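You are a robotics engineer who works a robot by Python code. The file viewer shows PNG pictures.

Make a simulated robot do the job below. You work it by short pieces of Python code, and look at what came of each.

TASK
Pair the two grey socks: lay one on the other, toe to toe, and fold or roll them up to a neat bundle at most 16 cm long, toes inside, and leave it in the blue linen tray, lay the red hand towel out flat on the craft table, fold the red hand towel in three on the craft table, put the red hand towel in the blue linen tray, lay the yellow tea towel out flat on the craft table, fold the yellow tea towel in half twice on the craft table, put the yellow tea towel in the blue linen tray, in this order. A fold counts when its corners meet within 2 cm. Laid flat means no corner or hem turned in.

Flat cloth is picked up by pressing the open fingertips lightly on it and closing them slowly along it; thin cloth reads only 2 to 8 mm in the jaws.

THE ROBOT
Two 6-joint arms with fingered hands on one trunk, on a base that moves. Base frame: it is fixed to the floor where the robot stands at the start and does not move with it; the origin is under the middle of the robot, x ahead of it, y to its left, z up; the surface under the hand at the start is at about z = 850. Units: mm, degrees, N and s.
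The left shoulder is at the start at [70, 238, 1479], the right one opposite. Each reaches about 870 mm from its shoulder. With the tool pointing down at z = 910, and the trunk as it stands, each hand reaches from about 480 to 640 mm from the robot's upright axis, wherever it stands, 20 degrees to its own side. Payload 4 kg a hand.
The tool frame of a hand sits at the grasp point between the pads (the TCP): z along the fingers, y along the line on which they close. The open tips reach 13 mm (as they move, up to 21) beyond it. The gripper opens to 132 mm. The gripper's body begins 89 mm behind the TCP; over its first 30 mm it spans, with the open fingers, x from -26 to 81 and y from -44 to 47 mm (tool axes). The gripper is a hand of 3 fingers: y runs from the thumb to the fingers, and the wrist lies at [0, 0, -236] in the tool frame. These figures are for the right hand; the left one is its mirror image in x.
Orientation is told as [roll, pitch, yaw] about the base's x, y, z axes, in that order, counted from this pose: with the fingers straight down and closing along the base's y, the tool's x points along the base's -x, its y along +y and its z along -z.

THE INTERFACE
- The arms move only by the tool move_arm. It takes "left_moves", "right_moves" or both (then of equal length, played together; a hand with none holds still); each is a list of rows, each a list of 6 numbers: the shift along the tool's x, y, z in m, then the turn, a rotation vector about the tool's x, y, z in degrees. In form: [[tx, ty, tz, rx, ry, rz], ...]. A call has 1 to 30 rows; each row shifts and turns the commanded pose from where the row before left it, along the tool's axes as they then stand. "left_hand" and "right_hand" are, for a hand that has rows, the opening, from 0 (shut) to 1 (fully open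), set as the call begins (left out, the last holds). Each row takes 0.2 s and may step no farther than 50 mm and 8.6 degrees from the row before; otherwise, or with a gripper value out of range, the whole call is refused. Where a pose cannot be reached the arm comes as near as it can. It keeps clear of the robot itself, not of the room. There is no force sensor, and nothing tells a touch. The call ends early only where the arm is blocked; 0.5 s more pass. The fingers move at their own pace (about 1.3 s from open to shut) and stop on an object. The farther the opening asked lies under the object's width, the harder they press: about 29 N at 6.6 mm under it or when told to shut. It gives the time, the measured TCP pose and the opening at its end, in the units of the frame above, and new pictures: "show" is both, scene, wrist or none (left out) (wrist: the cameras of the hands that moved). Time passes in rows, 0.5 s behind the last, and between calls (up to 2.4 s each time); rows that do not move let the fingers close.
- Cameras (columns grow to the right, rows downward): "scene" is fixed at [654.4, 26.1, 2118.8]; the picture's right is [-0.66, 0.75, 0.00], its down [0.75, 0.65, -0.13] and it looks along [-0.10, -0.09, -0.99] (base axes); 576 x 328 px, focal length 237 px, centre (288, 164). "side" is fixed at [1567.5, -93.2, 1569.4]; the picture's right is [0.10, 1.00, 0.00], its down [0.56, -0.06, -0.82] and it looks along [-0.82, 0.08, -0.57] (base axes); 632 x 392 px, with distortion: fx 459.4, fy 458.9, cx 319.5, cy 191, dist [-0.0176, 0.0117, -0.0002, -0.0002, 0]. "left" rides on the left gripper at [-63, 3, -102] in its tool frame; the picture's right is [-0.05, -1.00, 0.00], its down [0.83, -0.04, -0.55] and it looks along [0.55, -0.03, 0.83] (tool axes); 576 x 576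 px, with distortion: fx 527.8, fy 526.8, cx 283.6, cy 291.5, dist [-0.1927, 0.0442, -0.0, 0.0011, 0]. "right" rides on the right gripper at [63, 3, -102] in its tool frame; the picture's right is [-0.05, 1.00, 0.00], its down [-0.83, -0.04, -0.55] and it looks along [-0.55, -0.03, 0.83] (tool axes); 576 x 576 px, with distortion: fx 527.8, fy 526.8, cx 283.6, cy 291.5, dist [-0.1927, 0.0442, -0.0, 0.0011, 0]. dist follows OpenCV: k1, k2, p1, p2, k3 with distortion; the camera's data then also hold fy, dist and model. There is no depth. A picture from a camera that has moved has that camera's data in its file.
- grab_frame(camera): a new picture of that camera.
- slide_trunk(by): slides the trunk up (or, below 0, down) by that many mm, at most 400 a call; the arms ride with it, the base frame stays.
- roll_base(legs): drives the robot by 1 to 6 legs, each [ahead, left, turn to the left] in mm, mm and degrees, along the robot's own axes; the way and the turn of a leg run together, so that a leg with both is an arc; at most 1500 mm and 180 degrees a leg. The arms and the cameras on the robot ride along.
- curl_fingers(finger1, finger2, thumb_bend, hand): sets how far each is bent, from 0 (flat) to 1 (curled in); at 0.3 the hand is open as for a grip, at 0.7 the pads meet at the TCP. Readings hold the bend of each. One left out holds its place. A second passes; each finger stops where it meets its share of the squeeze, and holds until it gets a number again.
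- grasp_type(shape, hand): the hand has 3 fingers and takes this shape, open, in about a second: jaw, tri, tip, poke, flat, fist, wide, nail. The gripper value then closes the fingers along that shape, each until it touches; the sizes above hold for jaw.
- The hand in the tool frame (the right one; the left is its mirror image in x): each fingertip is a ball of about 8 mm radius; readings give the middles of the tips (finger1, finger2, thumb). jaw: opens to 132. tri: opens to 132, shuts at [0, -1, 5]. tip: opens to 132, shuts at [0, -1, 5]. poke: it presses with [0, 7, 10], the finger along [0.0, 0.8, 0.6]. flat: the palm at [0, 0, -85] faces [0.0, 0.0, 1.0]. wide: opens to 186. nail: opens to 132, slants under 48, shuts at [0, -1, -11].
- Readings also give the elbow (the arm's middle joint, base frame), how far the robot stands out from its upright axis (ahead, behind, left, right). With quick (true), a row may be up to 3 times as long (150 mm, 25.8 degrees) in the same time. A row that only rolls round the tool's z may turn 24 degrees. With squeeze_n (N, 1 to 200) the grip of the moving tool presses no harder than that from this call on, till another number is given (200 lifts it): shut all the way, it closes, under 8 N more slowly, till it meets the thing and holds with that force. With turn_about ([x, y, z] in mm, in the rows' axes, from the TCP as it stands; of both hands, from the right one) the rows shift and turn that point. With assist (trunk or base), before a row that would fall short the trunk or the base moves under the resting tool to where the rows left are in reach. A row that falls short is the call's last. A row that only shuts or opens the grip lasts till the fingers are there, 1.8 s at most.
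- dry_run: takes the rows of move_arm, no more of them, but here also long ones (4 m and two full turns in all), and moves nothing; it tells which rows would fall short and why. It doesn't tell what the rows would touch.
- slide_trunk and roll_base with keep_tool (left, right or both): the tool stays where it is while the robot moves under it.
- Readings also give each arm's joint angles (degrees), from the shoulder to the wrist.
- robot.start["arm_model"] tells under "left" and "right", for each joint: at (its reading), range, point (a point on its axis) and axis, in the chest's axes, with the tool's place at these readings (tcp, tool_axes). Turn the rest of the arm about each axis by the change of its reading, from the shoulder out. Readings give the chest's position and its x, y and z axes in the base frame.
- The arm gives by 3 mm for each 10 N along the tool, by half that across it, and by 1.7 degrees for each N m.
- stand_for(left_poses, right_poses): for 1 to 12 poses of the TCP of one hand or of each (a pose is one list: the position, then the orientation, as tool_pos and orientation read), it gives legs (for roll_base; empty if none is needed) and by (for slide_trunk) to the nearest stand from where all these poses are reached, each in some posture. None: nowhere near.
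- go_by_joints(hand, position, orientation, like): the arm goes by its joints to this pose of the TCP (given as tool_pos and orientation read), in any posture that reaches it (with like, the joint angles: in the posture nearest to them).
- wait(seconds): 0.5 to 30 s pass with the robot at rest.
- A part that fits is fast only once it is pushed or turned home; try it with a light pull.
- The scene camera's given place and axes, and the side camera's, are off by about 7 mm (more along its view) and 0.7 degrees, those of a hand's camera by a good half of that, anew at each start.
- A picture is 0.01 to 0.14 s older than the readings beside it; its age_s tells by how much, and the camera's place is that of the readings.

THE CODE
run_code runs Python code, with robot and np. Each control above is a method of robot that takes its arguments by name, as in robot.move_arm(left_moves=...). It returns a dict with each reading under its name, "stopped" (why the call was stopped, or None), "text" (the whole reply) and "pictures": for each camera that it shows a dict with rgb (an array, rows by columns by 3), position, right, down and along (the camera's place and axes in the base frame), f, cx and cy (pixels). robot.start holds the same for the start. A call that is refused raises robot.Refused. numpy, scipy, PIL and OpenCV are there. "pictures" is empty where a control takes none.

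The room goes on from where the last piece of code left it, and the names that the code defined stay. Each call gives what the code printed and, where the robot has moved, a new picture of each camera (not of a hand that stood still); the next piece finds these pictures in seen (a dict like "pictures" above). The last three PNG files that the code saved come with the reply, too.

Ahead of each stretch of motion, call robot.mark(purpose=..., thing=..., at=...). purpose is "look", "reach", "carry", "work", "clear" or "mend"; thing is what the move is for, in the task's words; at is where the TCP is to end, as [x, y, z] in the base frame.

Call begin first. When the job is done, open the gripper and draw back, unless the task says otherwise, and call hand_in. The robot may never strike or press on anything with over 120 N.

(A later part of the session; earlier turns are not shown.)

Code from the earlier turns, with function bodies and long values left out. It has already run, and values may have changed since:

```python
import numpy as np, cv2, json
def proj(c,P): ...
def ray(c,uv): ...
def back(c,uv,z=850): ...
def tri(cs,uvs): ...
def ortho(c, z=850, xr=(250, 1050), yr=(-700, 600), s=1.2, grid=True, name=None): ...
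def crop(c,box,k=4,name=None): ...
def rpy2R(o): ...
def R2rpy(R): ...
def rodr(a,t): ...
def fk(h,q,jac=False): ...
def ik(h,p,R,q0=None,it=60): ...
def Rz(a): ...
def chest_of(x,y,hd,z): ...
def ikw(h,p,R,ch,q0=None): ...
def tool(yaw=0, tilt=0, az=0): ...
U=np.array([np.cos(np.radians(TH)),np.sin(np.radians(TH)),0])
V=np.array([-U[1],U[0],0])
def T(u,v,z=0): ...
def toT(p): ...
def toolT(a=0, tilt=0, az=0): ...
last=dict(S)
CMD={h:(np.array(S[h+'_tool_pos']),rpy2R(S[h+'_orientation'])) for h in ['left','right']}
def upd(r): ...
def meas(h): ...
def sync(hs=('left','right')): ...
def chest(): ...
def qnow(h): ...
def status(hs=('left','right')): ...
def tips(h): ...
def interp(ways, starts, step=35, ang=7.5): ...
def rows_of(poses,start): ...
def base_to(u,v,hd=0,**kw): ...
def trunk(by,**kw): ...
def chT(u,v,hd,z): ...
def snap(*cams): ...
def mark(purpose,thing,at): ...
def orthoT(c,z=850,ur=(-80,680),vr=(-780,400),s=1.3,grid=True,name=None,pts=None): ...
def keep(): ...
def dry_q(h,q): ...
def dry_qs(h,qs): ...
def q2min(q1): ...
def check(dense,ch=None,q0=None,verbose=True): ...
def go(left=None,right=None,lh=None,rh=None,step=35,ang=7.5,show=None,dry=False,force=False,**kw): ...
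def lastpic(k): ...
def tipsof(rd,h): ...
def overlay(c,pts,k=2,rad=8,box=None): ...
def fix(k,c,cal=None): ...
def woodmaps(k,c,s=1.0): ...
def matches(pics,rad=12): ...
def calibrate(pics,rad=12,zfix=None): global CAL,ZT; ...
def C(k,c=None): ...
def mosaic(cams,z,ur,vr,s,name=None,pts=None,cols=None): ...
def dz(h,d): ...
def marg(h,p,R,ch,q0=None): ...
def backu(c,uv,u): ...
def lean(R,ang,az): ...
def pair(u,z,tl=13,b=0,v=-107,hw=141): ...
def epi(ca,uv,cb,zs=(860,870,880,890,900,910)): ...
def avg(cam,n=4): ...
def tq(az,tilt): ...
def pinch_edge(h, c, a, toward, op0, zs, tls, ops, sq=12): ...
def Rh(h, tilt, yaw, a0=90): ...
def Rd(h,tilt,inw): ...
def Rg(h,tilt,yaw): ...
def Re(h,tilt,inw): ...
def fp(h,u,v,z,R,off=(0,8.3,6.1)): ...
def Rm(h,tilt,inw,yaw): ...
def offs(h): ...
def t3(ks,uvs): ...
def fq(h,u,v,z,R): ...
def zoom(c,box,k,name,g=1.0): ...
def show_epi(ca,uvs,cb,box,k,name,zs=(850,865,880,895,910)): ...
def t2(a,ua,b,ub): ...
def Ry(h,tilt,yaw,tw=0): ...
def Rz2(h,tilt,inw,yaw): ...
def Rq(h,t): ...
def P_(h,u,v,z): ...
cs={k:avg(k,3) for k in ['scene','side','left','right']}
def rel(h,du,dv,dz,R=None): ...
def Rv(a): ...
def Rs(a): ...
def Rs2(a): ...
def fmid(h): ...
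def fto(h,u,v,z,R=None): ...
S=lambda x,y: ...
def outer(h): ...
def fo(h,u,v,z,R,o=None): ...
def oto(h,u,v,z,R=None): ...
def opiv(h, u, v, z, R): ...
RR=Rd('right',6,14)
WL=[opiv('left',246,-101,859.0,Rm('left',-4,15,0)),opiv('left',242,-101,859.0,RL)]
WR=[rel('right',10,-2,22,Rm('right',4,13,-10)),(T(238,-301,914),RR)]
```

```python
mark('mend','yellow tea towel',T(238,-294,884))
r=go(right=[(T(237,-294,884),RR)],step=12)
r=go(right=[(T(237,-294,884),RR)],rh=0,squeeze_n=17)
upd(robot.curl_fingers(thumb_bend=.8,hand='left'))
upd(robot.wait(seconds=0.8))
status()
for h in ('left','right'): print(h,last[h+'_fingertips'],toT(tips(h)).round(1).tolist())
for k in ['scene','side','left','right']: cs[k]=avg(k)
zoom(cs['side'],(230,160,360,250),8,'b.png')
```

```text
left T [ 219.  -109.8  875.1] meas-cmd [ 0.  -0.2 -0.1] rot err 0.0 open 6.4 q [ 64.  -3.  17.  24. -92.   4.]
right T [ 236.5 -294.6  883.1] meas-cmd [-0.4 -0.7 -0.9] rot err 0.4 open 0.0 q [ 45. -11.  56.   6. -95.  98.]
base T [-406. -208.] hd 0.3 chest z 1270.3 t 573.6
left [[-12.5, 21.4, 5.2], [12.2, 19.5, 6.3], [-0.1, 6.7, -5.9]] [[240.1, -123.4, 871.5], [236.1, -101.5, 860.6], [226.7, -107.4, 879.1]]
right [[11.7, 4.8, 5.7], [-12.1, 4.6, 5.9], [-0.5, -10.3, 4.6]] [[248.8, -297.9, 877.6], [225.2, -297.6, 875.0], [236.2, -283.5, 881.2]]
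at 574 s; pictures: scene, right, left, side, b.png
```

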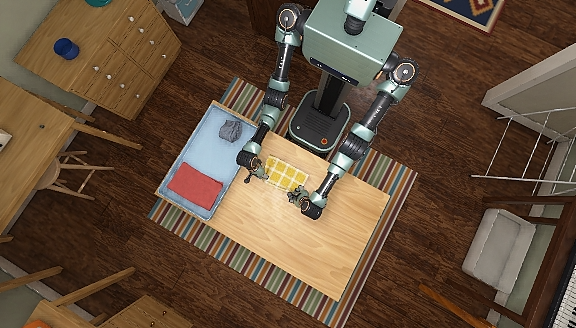

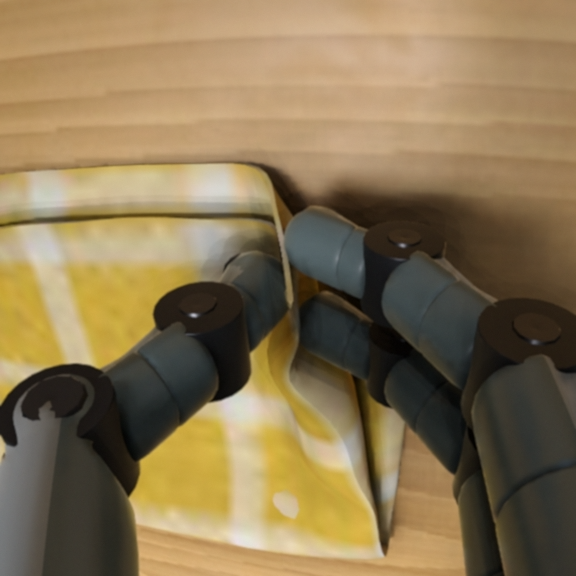

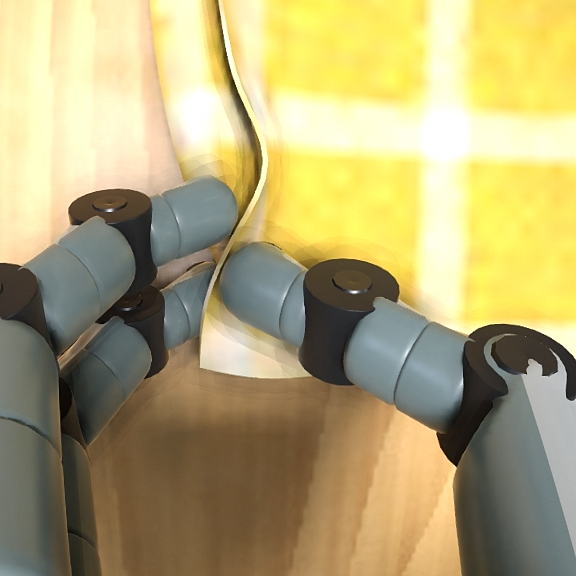

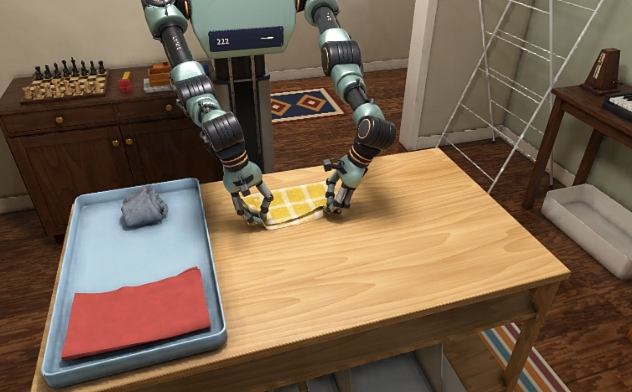

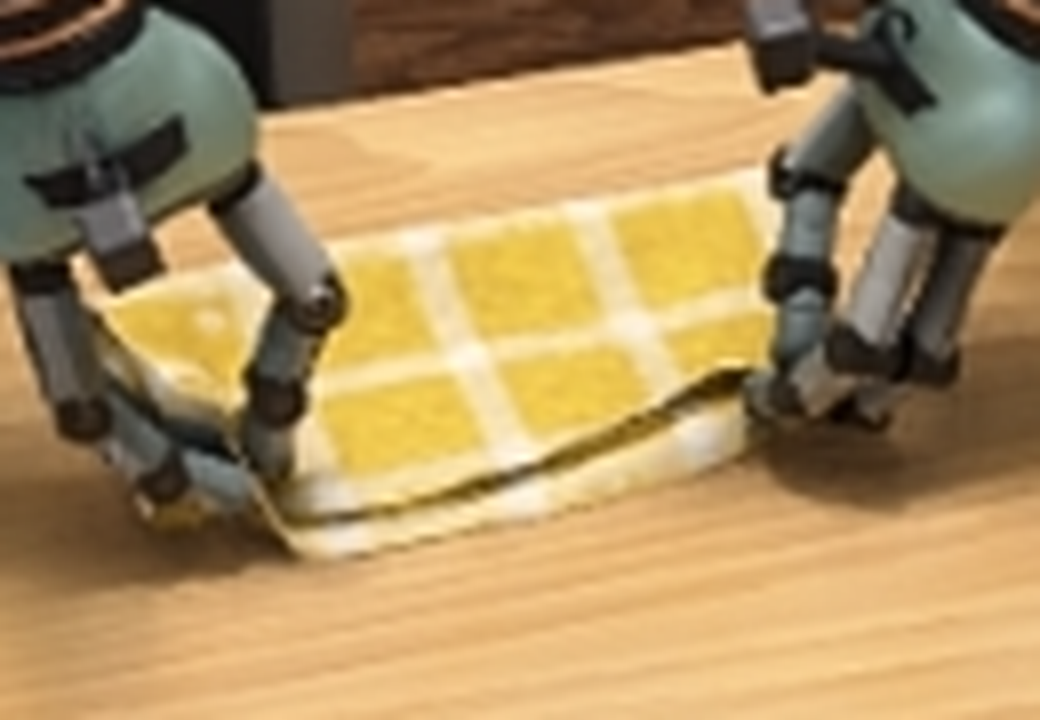

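```python
print({k:v for k,v in last.items() if 'bend' in k})
upd(robot.curl_fingers(finger1=.68,finger2=.68,thumb_bend=.78,hand='left'))
print({k:v for k,v in last.items() if 'bend' in k}); print(last['left_fingertips'],last['left_opening'],toT(tips('left')).round(1).tolist())
for k in ['side','left']: cs[k]=avg(k)
zoom(cs['side'],(230,160,360,250),8,'b.png')
```

```text
{'left_bend': [0.62, 0.63, 0.79], 'right_bend': [0.71, 0.71, 0.7]}
{'left_bend': [0.67, 0.66, 0.77], 'right_bend': [0.71, 0.71, 0.7]}
[[-12.7, 11.8, 5.1], [12.3, 13.5, 5.9], [0.4, 3.7, -3.8]] 1.5 [[230.6, -123.5, 873.6], [230.2, -101.2, 862.1], [223.2, -107.8, 877.6]]
at 575 s; pictures: scene, left, side, b.png
```

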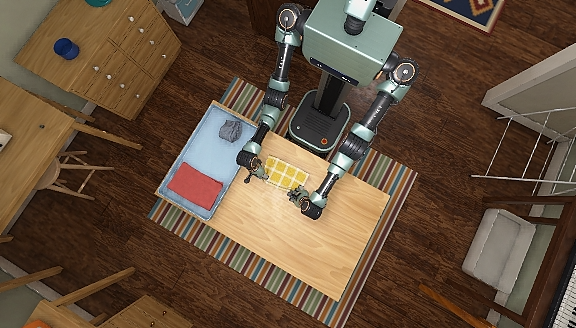

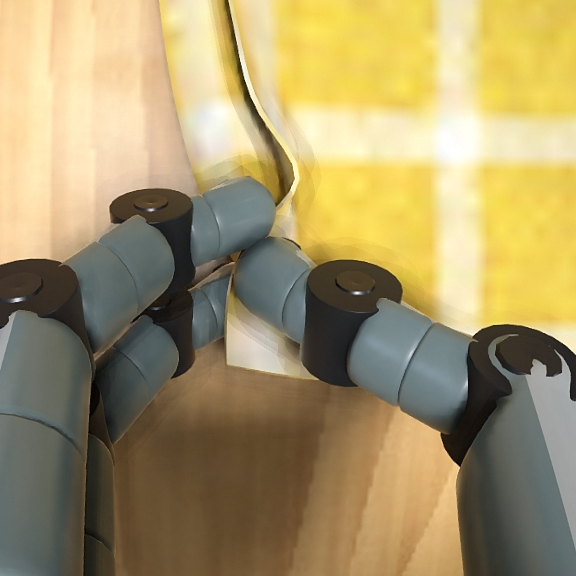

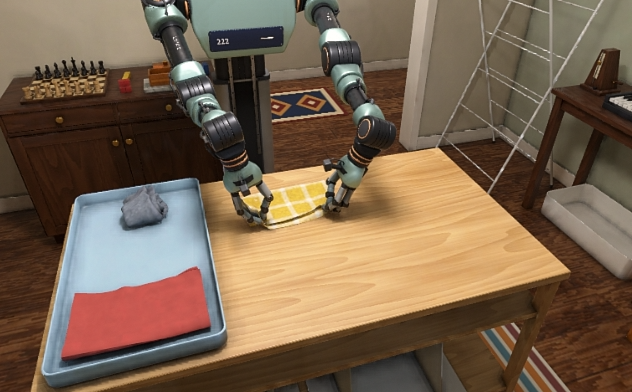

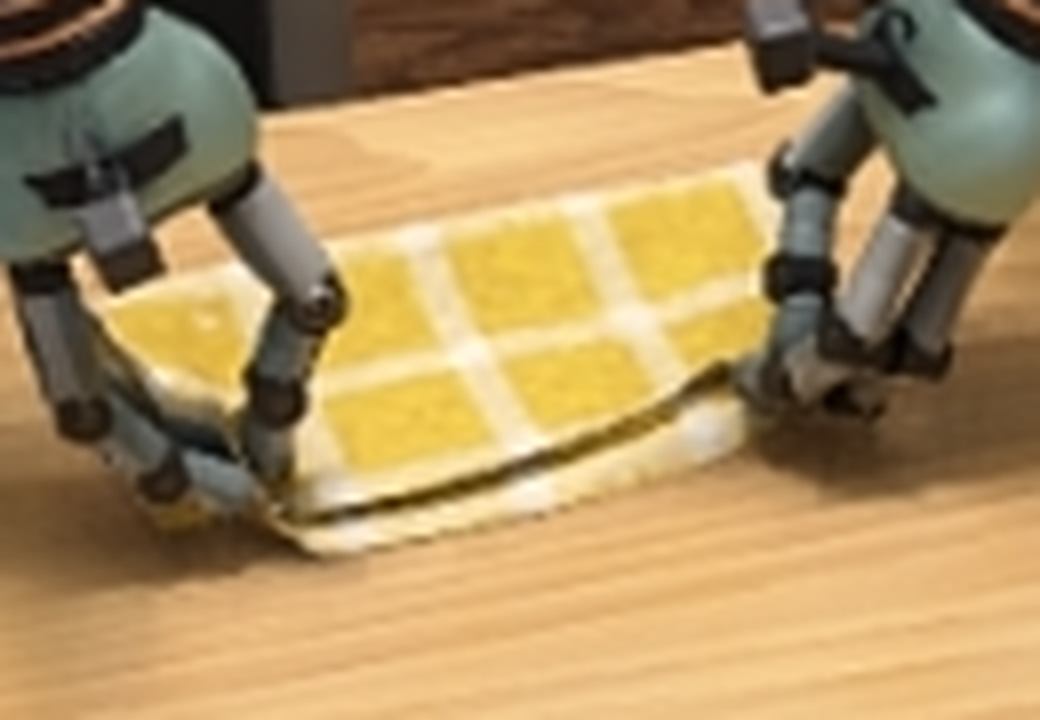

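```python
r=go(left=[rel('left',-4,0,18,Rm('left',-4,24,0))],right=[rel('right',-4,-2,14,Rd('right',10,14))],step=6,ang=4)
status()
for h in ('left','right'): print(h,last[h+'_fingertips'],toT(tips(h)).round(1).tolist())
for k in ['scene','side','left','right']: cs[k]=avg(k)
zoom(cs['side'],(230,160,360,250),8,'b.png')
```

```text
left T [ 219.3 -110.1  890.7] meas-cmd [ 4.2  0.3 -2.5] rot err 1.2 open 1.4 q [  52.   -4.   45.   22. -100.    7.]
right T [ 232.1 -295.8  897.7] meas-cmd [-0.9 -0.  -0.3] rot err 0.3 open 0.0 q [ 41. -11.  65.   4. -96.  97.]
base T [-406. -208.] hd 0.3 chest z 1270.3 t 575.8
left [[-12.7, 11.8, 5.1], [12.3, 13.5, 5.9], [0.4, 3.7, -3.8]] [[230.9, -123.9, 890.2], [231.9, -101.5, 879.2], [223.3, -108.3, 893.7]]
right [[11.7, 4.8, 5.7], [-12.1, 4.6, 5.9], [-0.5, -10.3, 4.6]] [[244.8, -299.1, 893.1], [221.4, -298.8, 888.9], [232.0, -284.7, 895.7]]
at 576 s; pictures: scene, right, left, side, b.png
```

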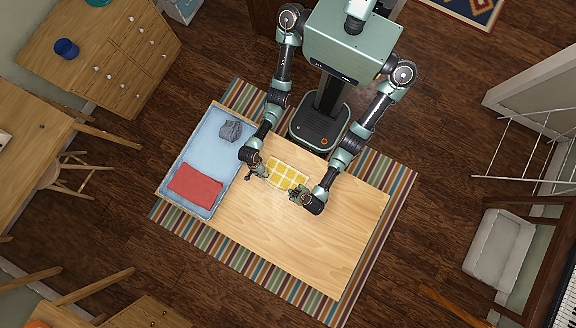

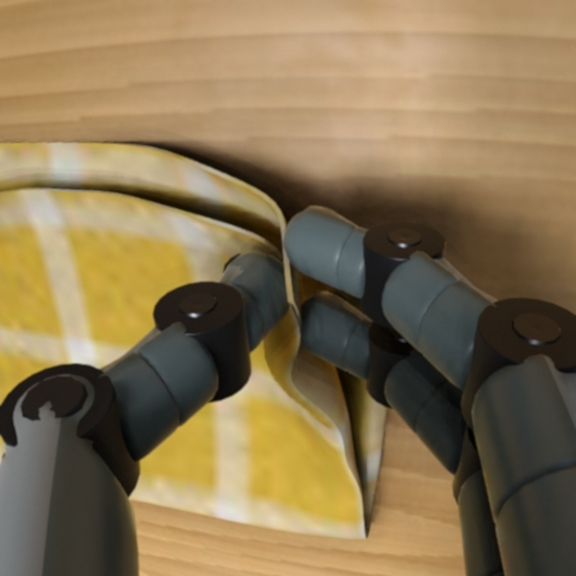

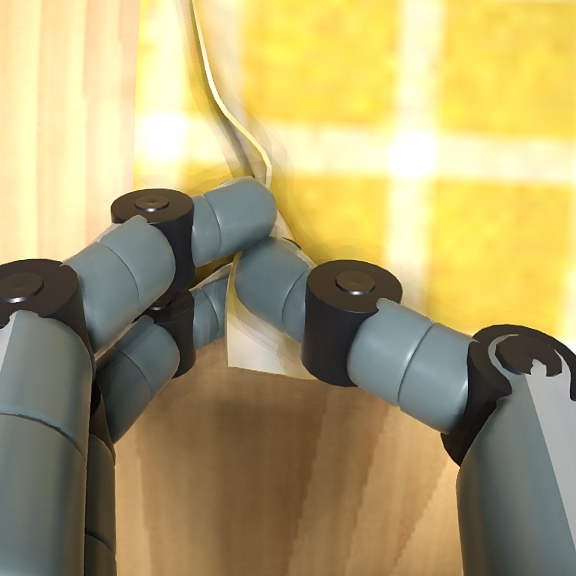

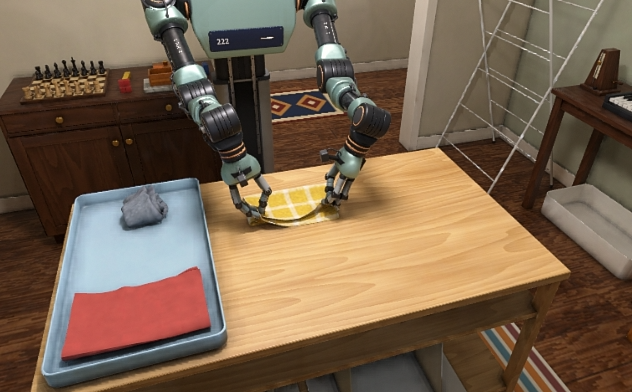

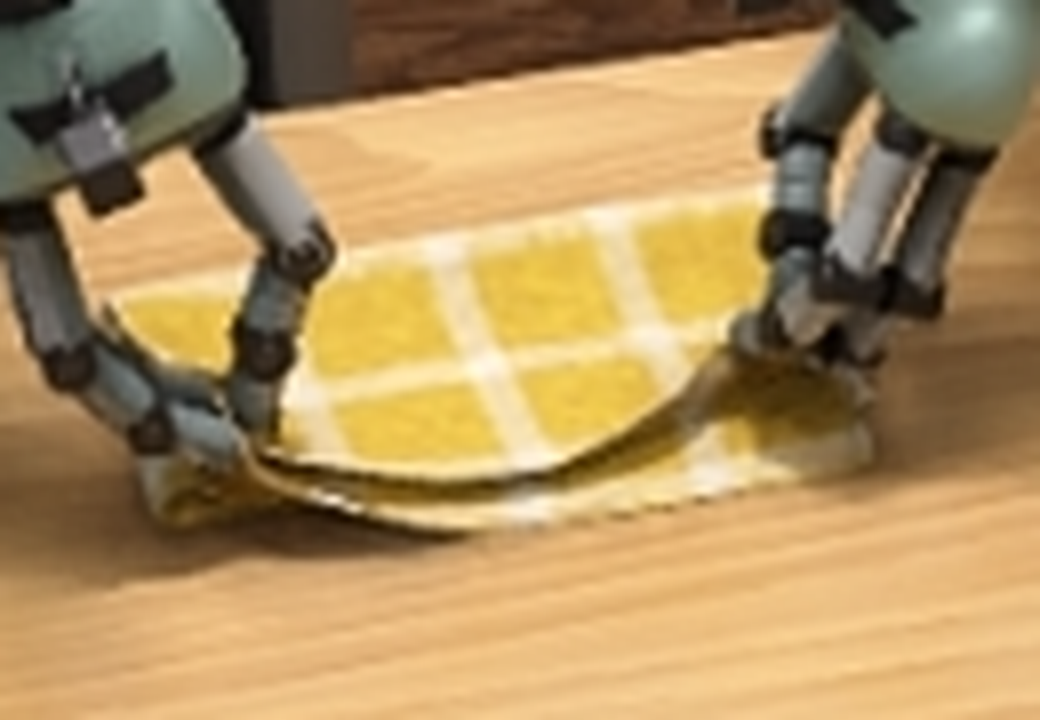

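```python
mosaic([cs['scene'],cs['side'],cs['left'],cs['right']],853,(60,300),(-380,-30),1.9,name='a.png',cols=2)
print('L1',t3(['left','side'],[(228,367),S(868,372)]))
print('T1 by side',toT(back(cs['side'],[S(872,463)],852)).round(1))
zoom(cs['side'],(310,185,350,225),22,'b.png')
```

```text
L1 (array([232.1, -81.2, 866.3]), [2.7, 2.7])
T1 by side [[261.9 -92.3 852. ]]
at 576 s; pictures: a.png, b.png
```

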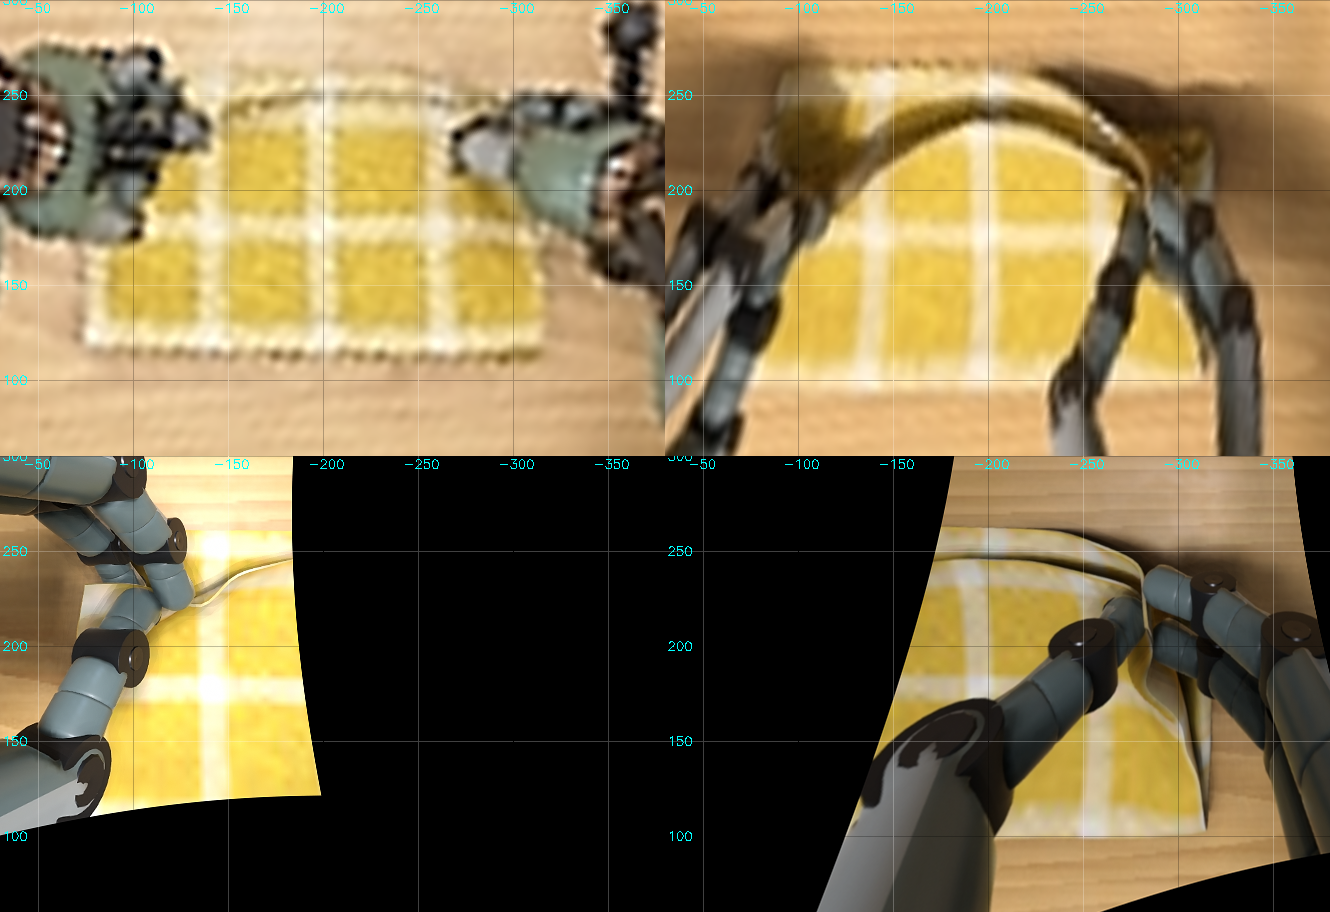

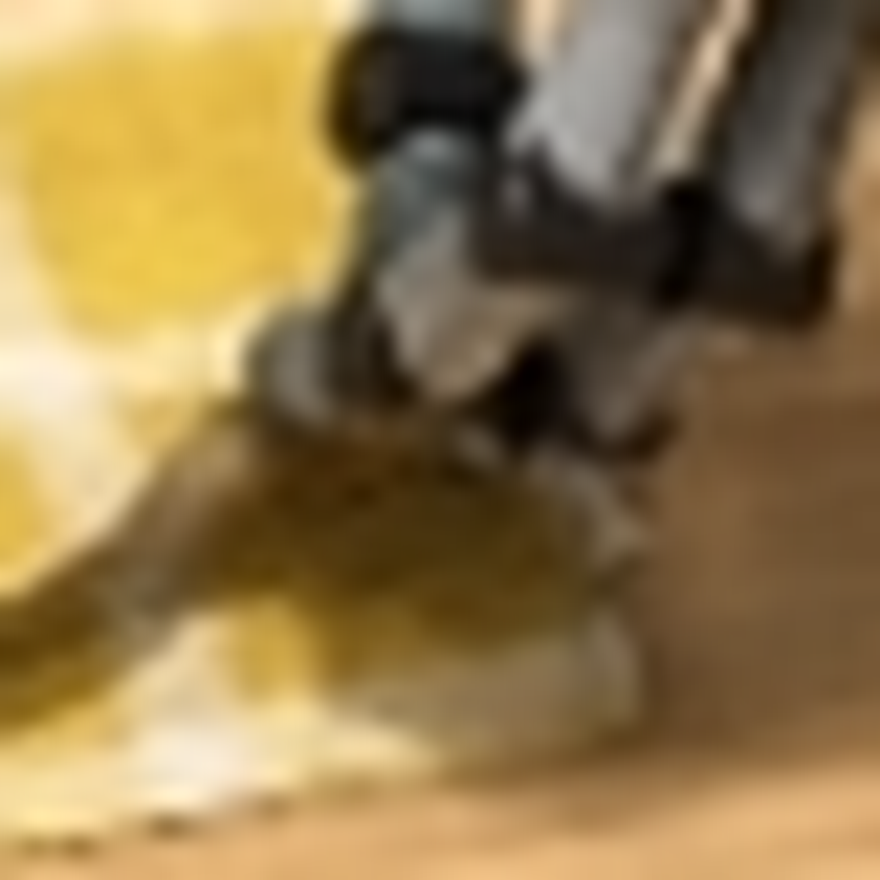

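```python
mark('mend','yellow tea towel',T(238,-116,874))
r=go(left=[opiv('left',251,-107,863.5,Rm('left',2,22,0))],step=7,ang=4)
status(['left'])
for h in ('left',): print(h,last[h+'_fingertips'],toT(tips(h)).round(1).tolist())
for k in ['scene','side','left','right']: cs[k]=avg(k)
zoom(cs['side'],(230,160,360,250),8,'b.png')
mosaic([cs['scene'],cs['side'],cs['left'],cs['right']],855,(60,300),(-380,-30),1.9,name='c.png',cols=2)
```

```text
left T [ 236.9 -116.7  872.7] meas-cmd [ 4.  -0.4 -3.1] rot err 1.0 open 1.4 q [ 49.  -6.  46.  18. -93.   5.]
base T [-406. -208.] hd 0.3 chest z 1270.3 t 577.2
left [[-12.7, 11.8, 5.1], [12.3, 13.5, 5.9], [0.4, 3.7, -3.8]] [[248.6, -130.5, 873.0], [250.7, -107.6, 862.9], [240.5, -114.9, 876.1]]
at 577 s; pictures: scene, left, side, b.png, c.png
```

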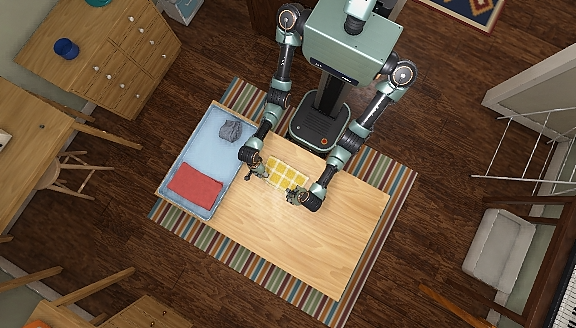

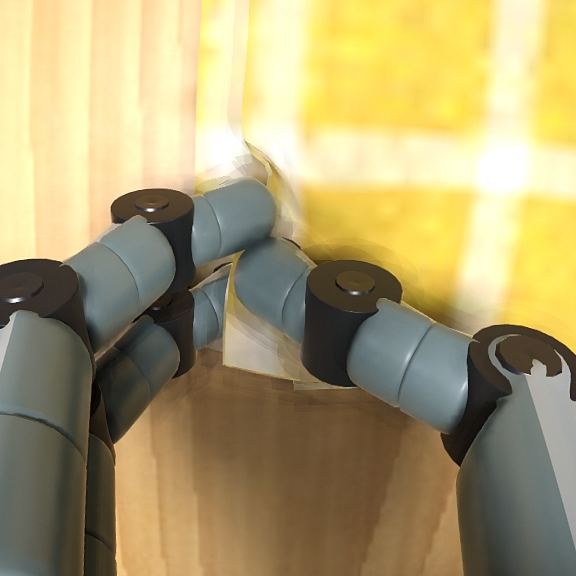

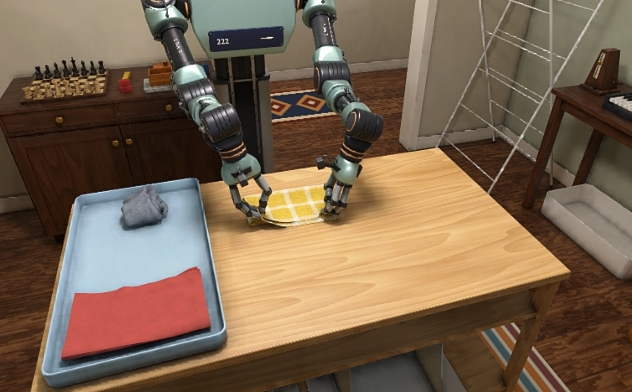

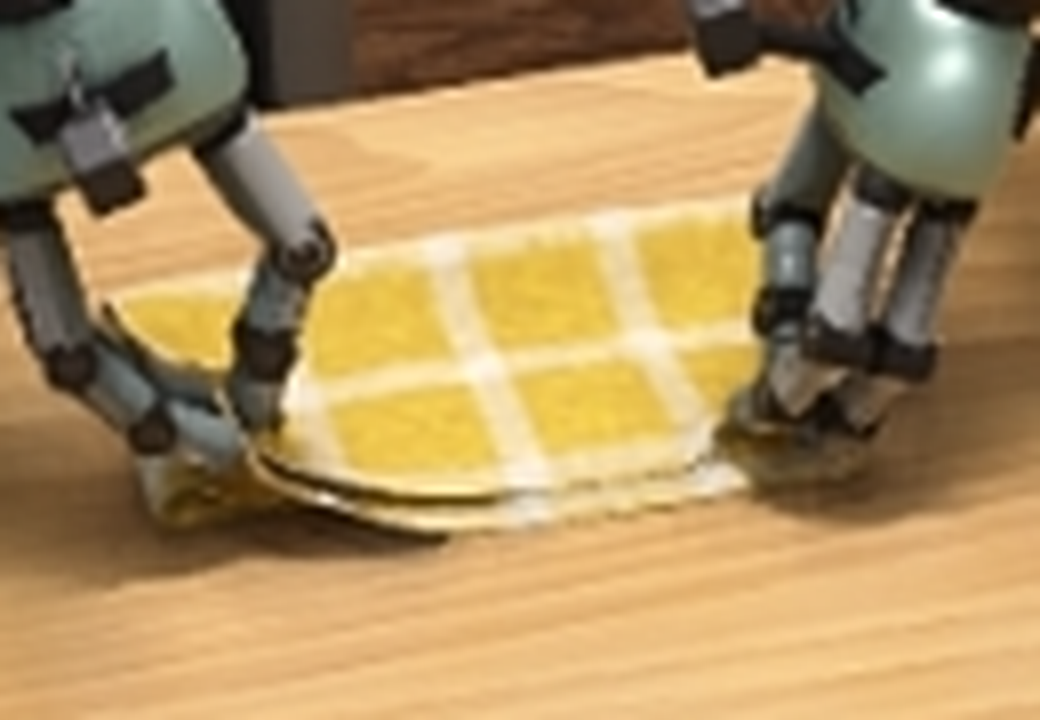

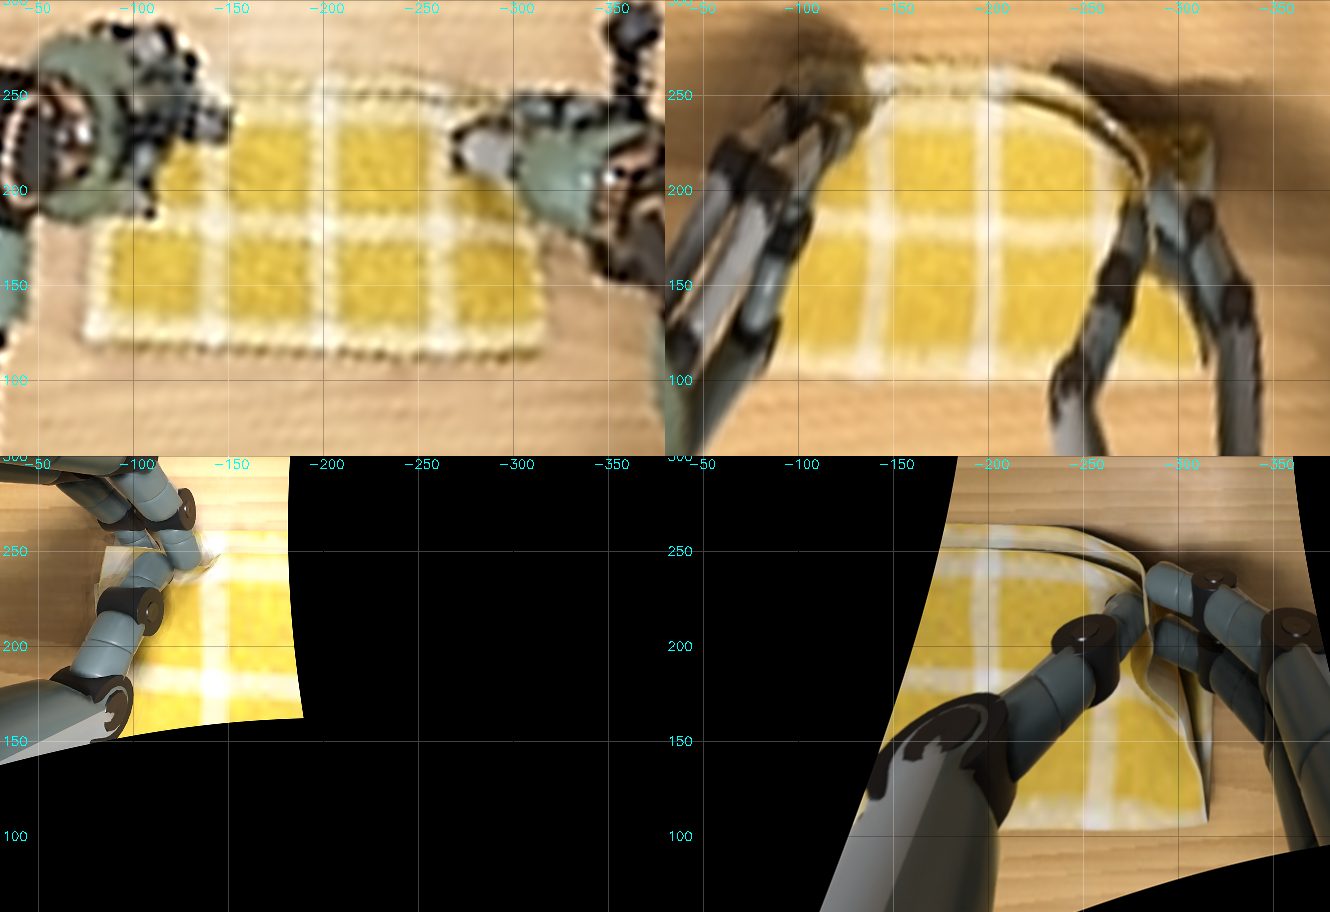

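```python
RL=Rd('left',5,2)
WL=[rel('left',0,0,4),rel('left',3,2,26,Rm('left',3,18,-8)),(T(252,-108,900),RL)]
mark('mend','yellow tea towel',T(254,-108,864))
r=go(left=WL,step=[6,12,12],ang=8.3,lh=0.31,squeeze_n=20)
status(['left'])
for h in ('left',): print(h,last[h+'_fingertips'],toT(tips(h)).round(1).tolist())
for k in ['scene','side','left','right']: cs[k]=avg(k)
zoom(cs['side'],(230,160,360,250),8,'b.png')
mosaic([cs['left'],cs['side']],854,(120,300),(-220,-40),3.4,name='c.png',pts=toT(tips('left')))
```

```text
left T [ 257.6 -108.8  897.9] meas-cmd [ 5.6  0.4 -2.1] rot err 1.0 open 40.7 q [ 55. -13.  42.  -6. -93.  99.]
base T [-406. -208.] hd 0.3 chest z 1270.2 t 580.2
left [[-12.0, 27.6, 4.6], [11.4, 28.9, 5.1], [-0.1, -29.7, 3.9]] [[270.3, -81.5, 893.1], [247.0, -80.0, 890.8], [257.6, -138.6, 895.2]]
at 580 s; pictures: scene, left, side, b.png, c.png
```

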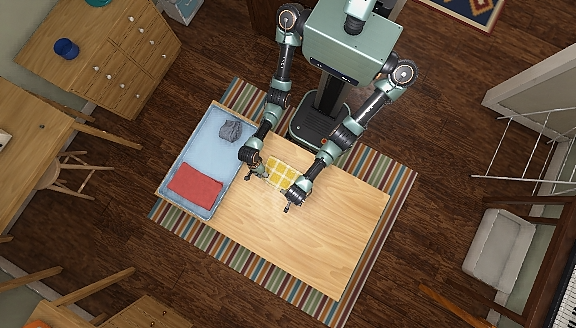

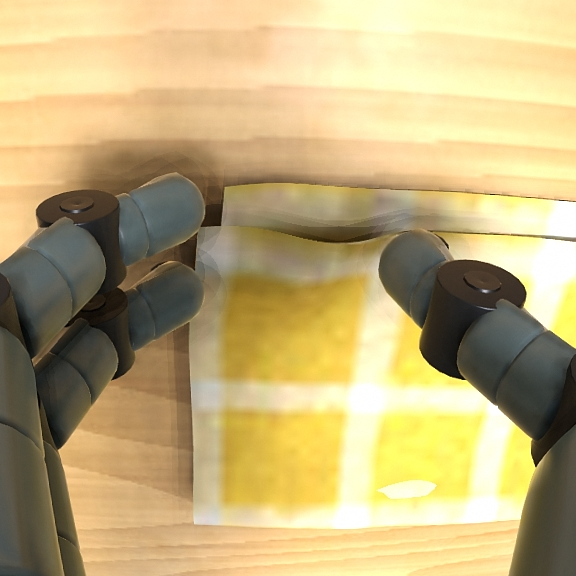

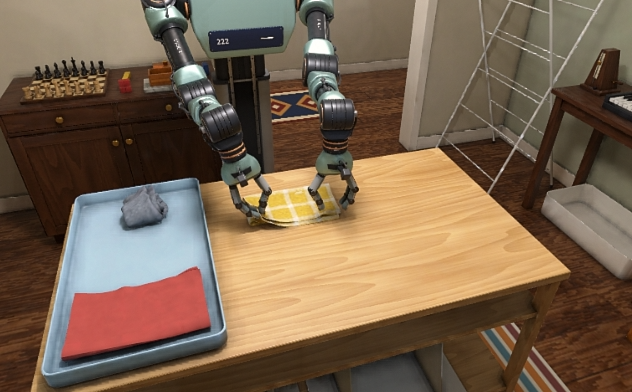

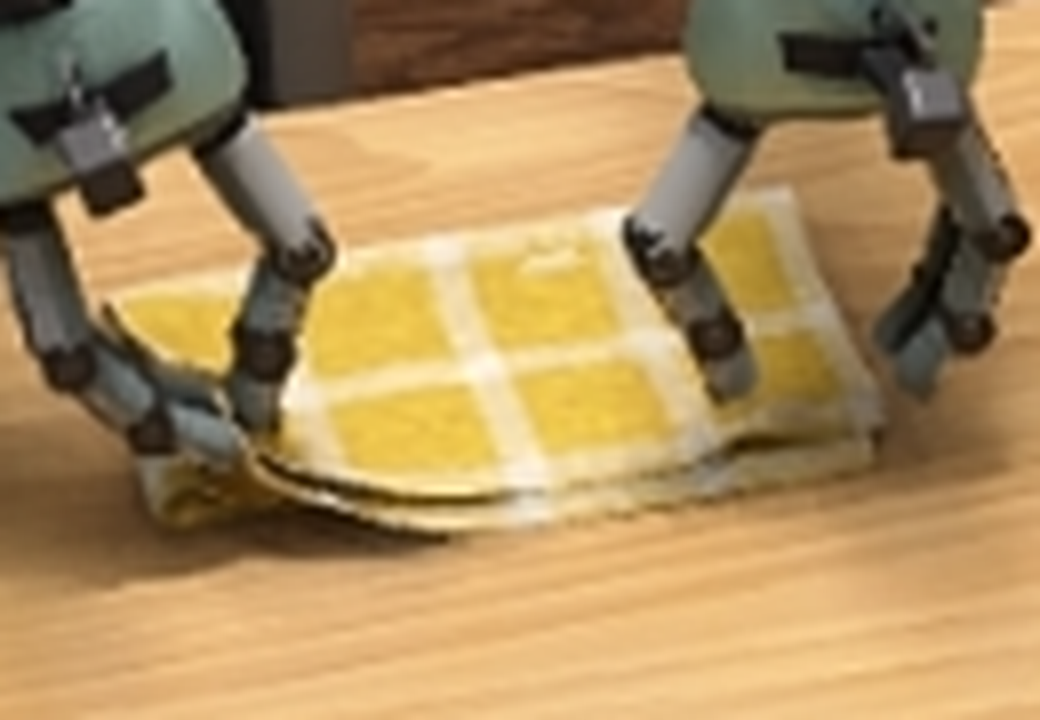

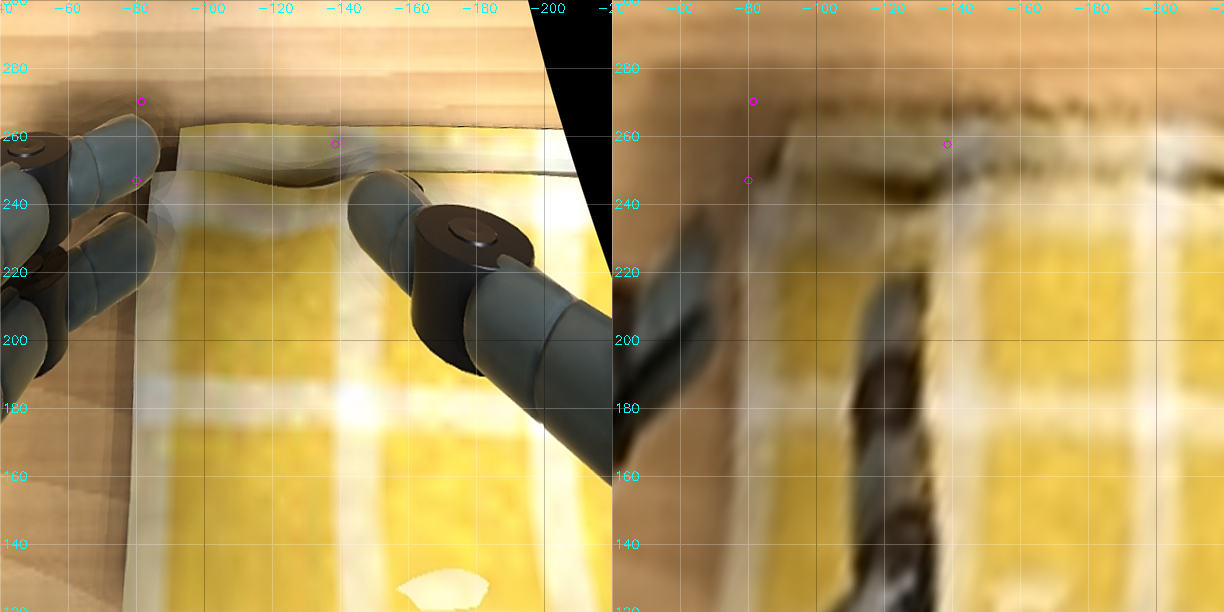

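```python
RL=Rd('left',3,-1.5)
def near(h): 
    t=toT(tips(h))[:2]; return t[np.argmin(t[:,0])]
ft=np.array(last['left_fingertips'])[1]; d=np.array([242,-74.5,858.9])-near('left'); p0,R0_=CMD['left']
tgt=(p0+R0_@ft-RL@ft+U*d[0]+V*d[1]+np.array([0,0,d[2]]),RL)
r=go(left=[tgt],step=8,ang=4)
status(['left'])
for h in ('left',): print(h,last[h+'_fingertips'],toT(tips(h)).round(1).tolist())
```

```text
left T [ 254.  -103.7  865.7] meas-cmd [ 6.7  0.4 -0.2] rot err 0.8 open 41.0 q [ 58. -13.  31.  -9. -87. 100.]
base T [-406. -208.] hd 0.3 chest z 1270.2 t 581.7
left [[-12.0, 27.6, 4.6], [11.4, 28.9, 5.1], [0.3, -29.1, 3.9]] [[266.5, -76.2, 862.3], [243.1, -74.6, 860.8], [253.5, -132.7, 861.1]]
at 582 s; pictures: scene, left, side
```

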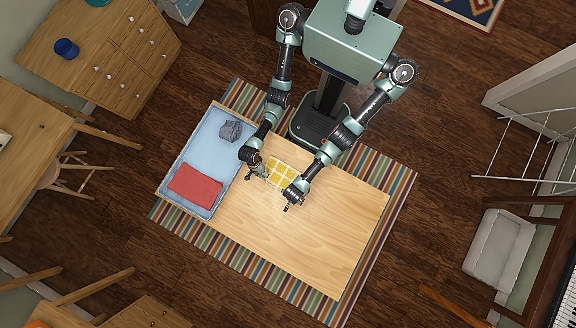

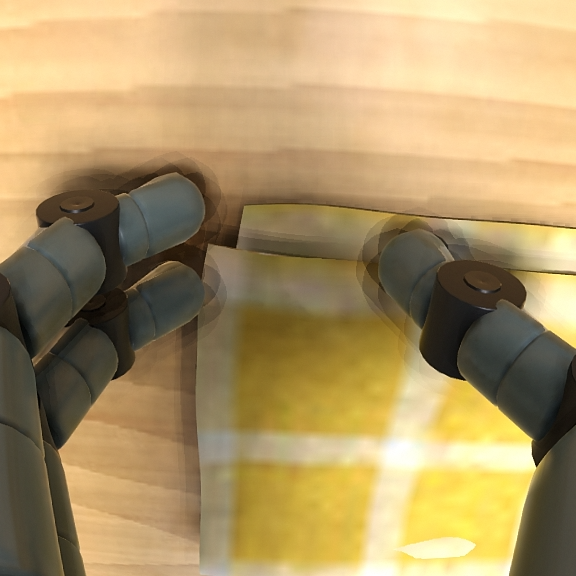

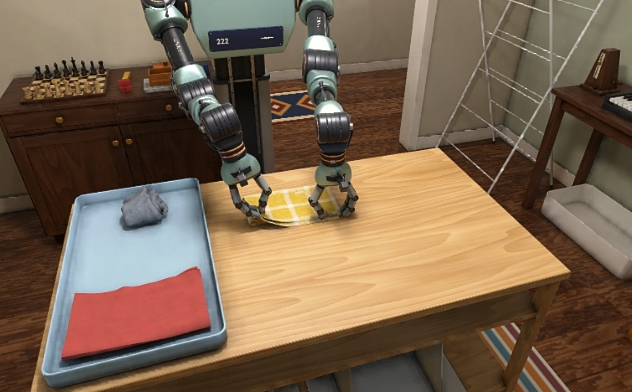

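```python
RL=Rd('left',2,-0.6)
r=go(left=[rel('left',-0.7,0,-1.9,RL)])
print(last['left_fingertips'],toT(tips('left')).round(1).tolist())
r=go(left=[rel('left',0,-21,0),rel('left',0,-21,0)],step=7.1,lh=0,squeeze_n=17)
status(['left'])
for h in ('left',): print(h,last[h+'_fingertips'],toT(tips(h)).round(1).tolist())
for k in ['scene','side','left','right']: cs[k]=avg(k)
zoom(cs['side'],(230,160,360,250),8,'b.png')
```

```text
[[-12.0, 27.6, 4.6], [11.4, 28.9, 5.1], [-0.2, -30.1, 4.3]] [[265.2, -75.3, 859.8], [241.8, -73.8, 858.6], [252.9, -132.9, 859.7]]
left T [ 251.  -126.5  865.1] meas-cmd [ 4.9 -1.8  1.1] rot err 0.8 open 11.4 q [ 62. -14.  23.  -7. -84. 103.]
base T [-406. -208.] hd 0.3 chest z 1270.1 t 583.5
left [[-11.7, 12.8, 4.8], [11.6, 15.9, 5.3], [0.3, -14.2, 4.4]] [[263.0, -113.8, 860.7], [239.8, -110.5, 859.6], [250.7, -140.7, 860.6]]
at 584 s; pictures: scene, left, side, b.png
```

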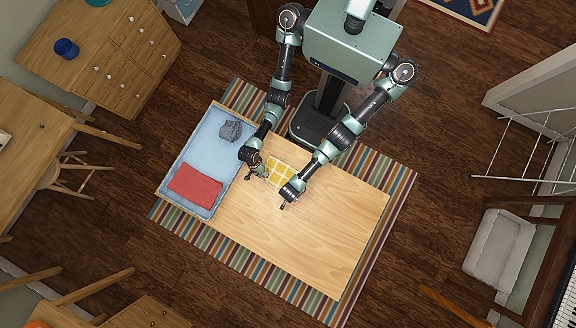

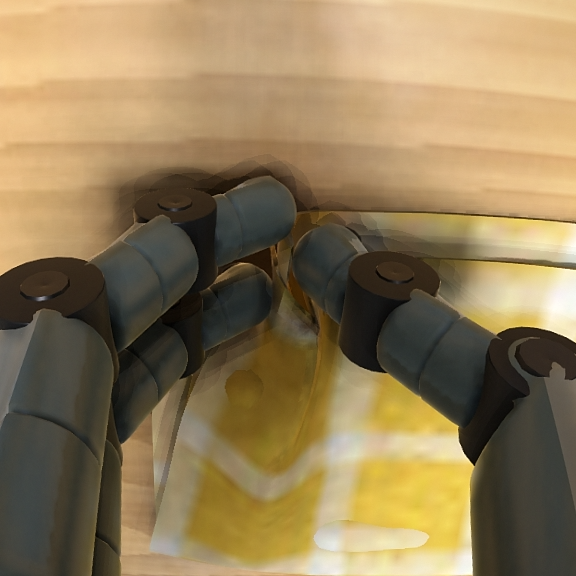

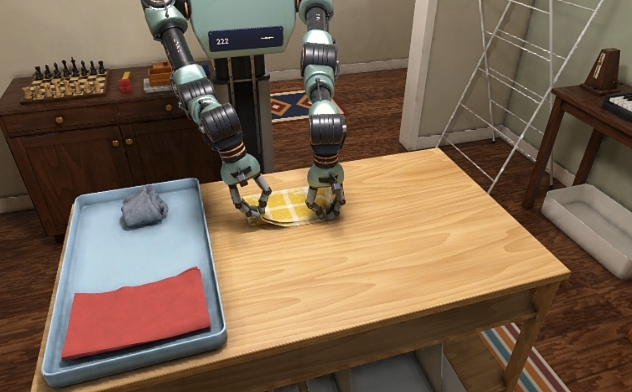

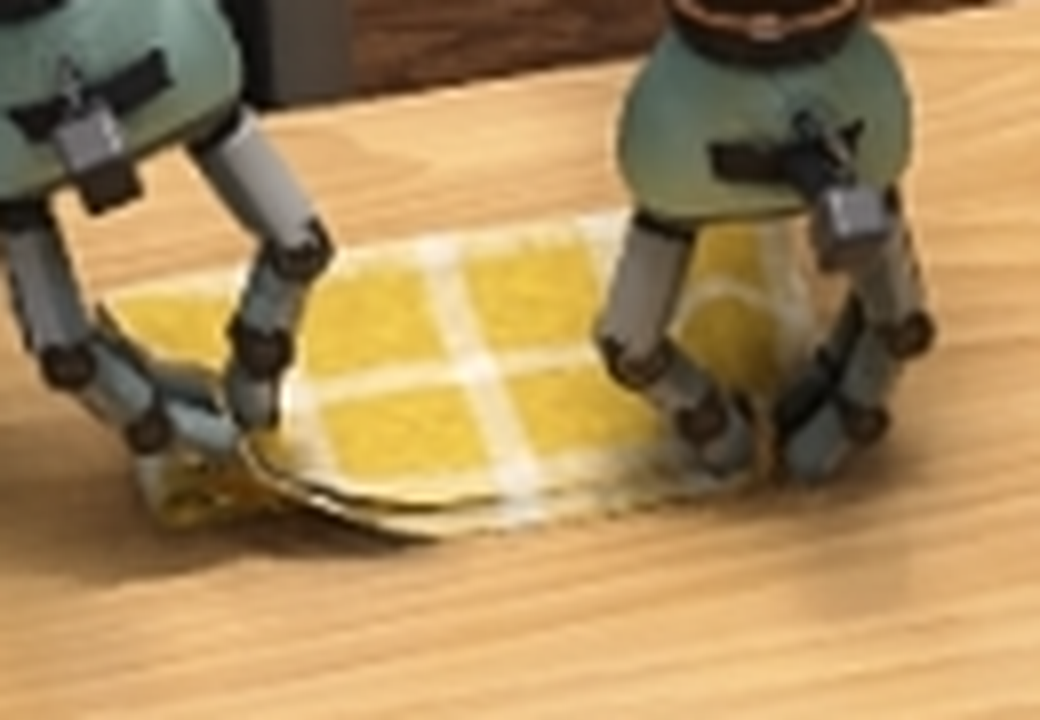

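```python
r=go(left=[rel('left',0,0,0)],lh=0,squeeze_n=22)
status(['left'])
for h in ('left',): print(h,last[h+'_fingertips'],toT(tips(h)).round(1).tolist())
for k in ['side','left']: cs[k]=avg(k)
zoom(cs['left'],(130,150,430,450),3,'b.png',g=0.7)
```

```text
left T [ 252.  -123.3  865.5] meas-cmd [5.1 1.6 1.5] rot err 0.8 open 0.0 q [ 62. -14.  23.  -7. -84. 103.]
base T [-406. -208.] hd 0.3 chest z 1270.0 t 584.7
left [[-12.7, -3.7, 3.2], [12.0, 3.9, 5.1], [0.5, -6.5, 3.3]] [[264.7, -127.1, 862.6], [240.1, -119.2, 860.1], [251.5, -129.7, 862.1]]
at 585 s; pictures: scene, side, b.png
```

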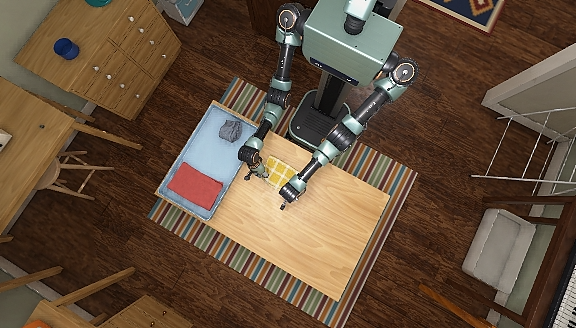

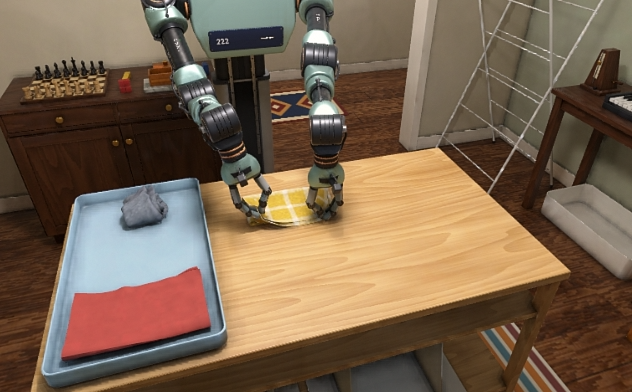

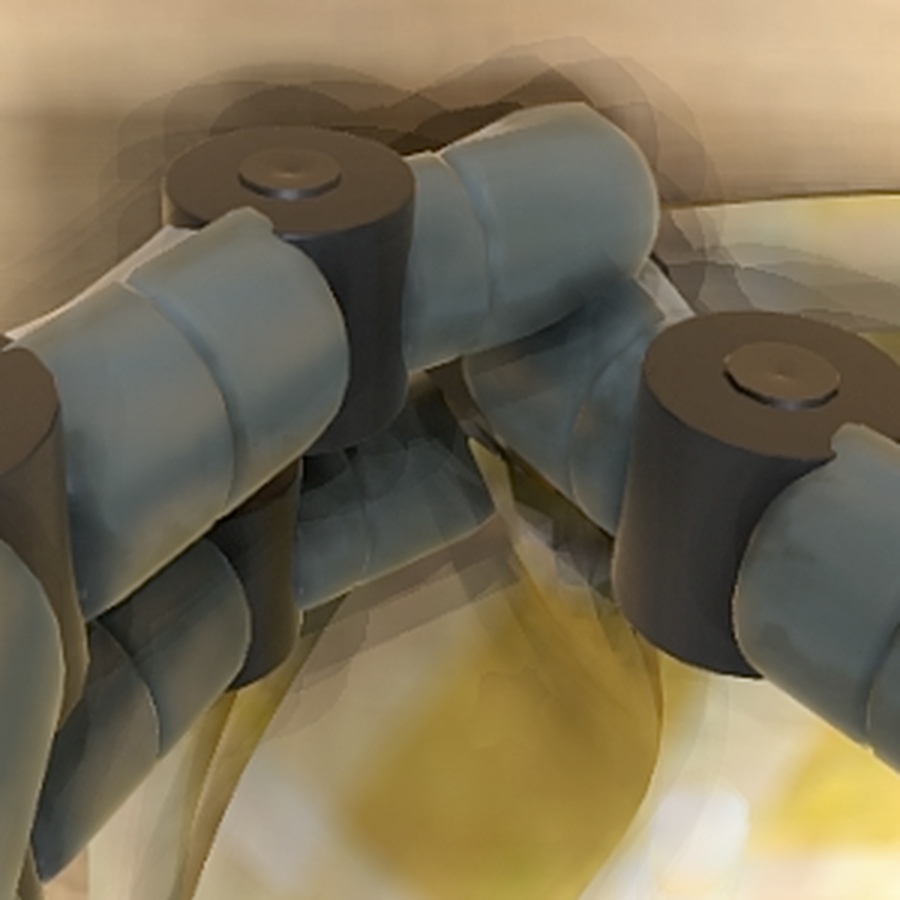

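```python
r=go(left=[rel('left',-10,6,31,Rd('left',10,12))],step=7,ang=4)
status()
for h in ('left','right'): print(h,last[h+'_fingertips'],toT(tips(h)).round(1).tolist())
for k in ['scene','side','left','right']: cs[k]=avg(k)
zoom(cs['side'],(230,160,360,250),8,'b.png')
```

```text
left T [ 242.3 -117.7  893.3] meas-cmd [ 5.5  1.3 -1.7] rot err 0.7 open 0.0 q [ 44. -11.  60.   3. -95.  96.]
right T [ 233.1 -295.9  898.6] meas-cmd [0.1 0.1 0.6] rot err 0.2 open 0.0 q [ 41. -11.  65.   4. -96.  97.]
base T [-406. -208.] hd 0.3 chest z 1270.0 t 586.4
left [[-12.4, -4.5, 3.3], [12.0, 3.9, 5.1], [0.5, -6.5, 3.3]] [[254.9, -122.9, 893.1], [231.4, -114.9, 885.6], [242.1, -124.8, 891.4]]
right [[11.7, 4.8, 5.7], [-12.1, 4.6, 5.9], [-0.5, -10.3, 4.6]] [[245.8, -299.3, 894.0], [222.4, -298.9, 889.8], [233.0, -284.8, 896.6]]
at 587 s; pictures: scene, left, side, b.png
```

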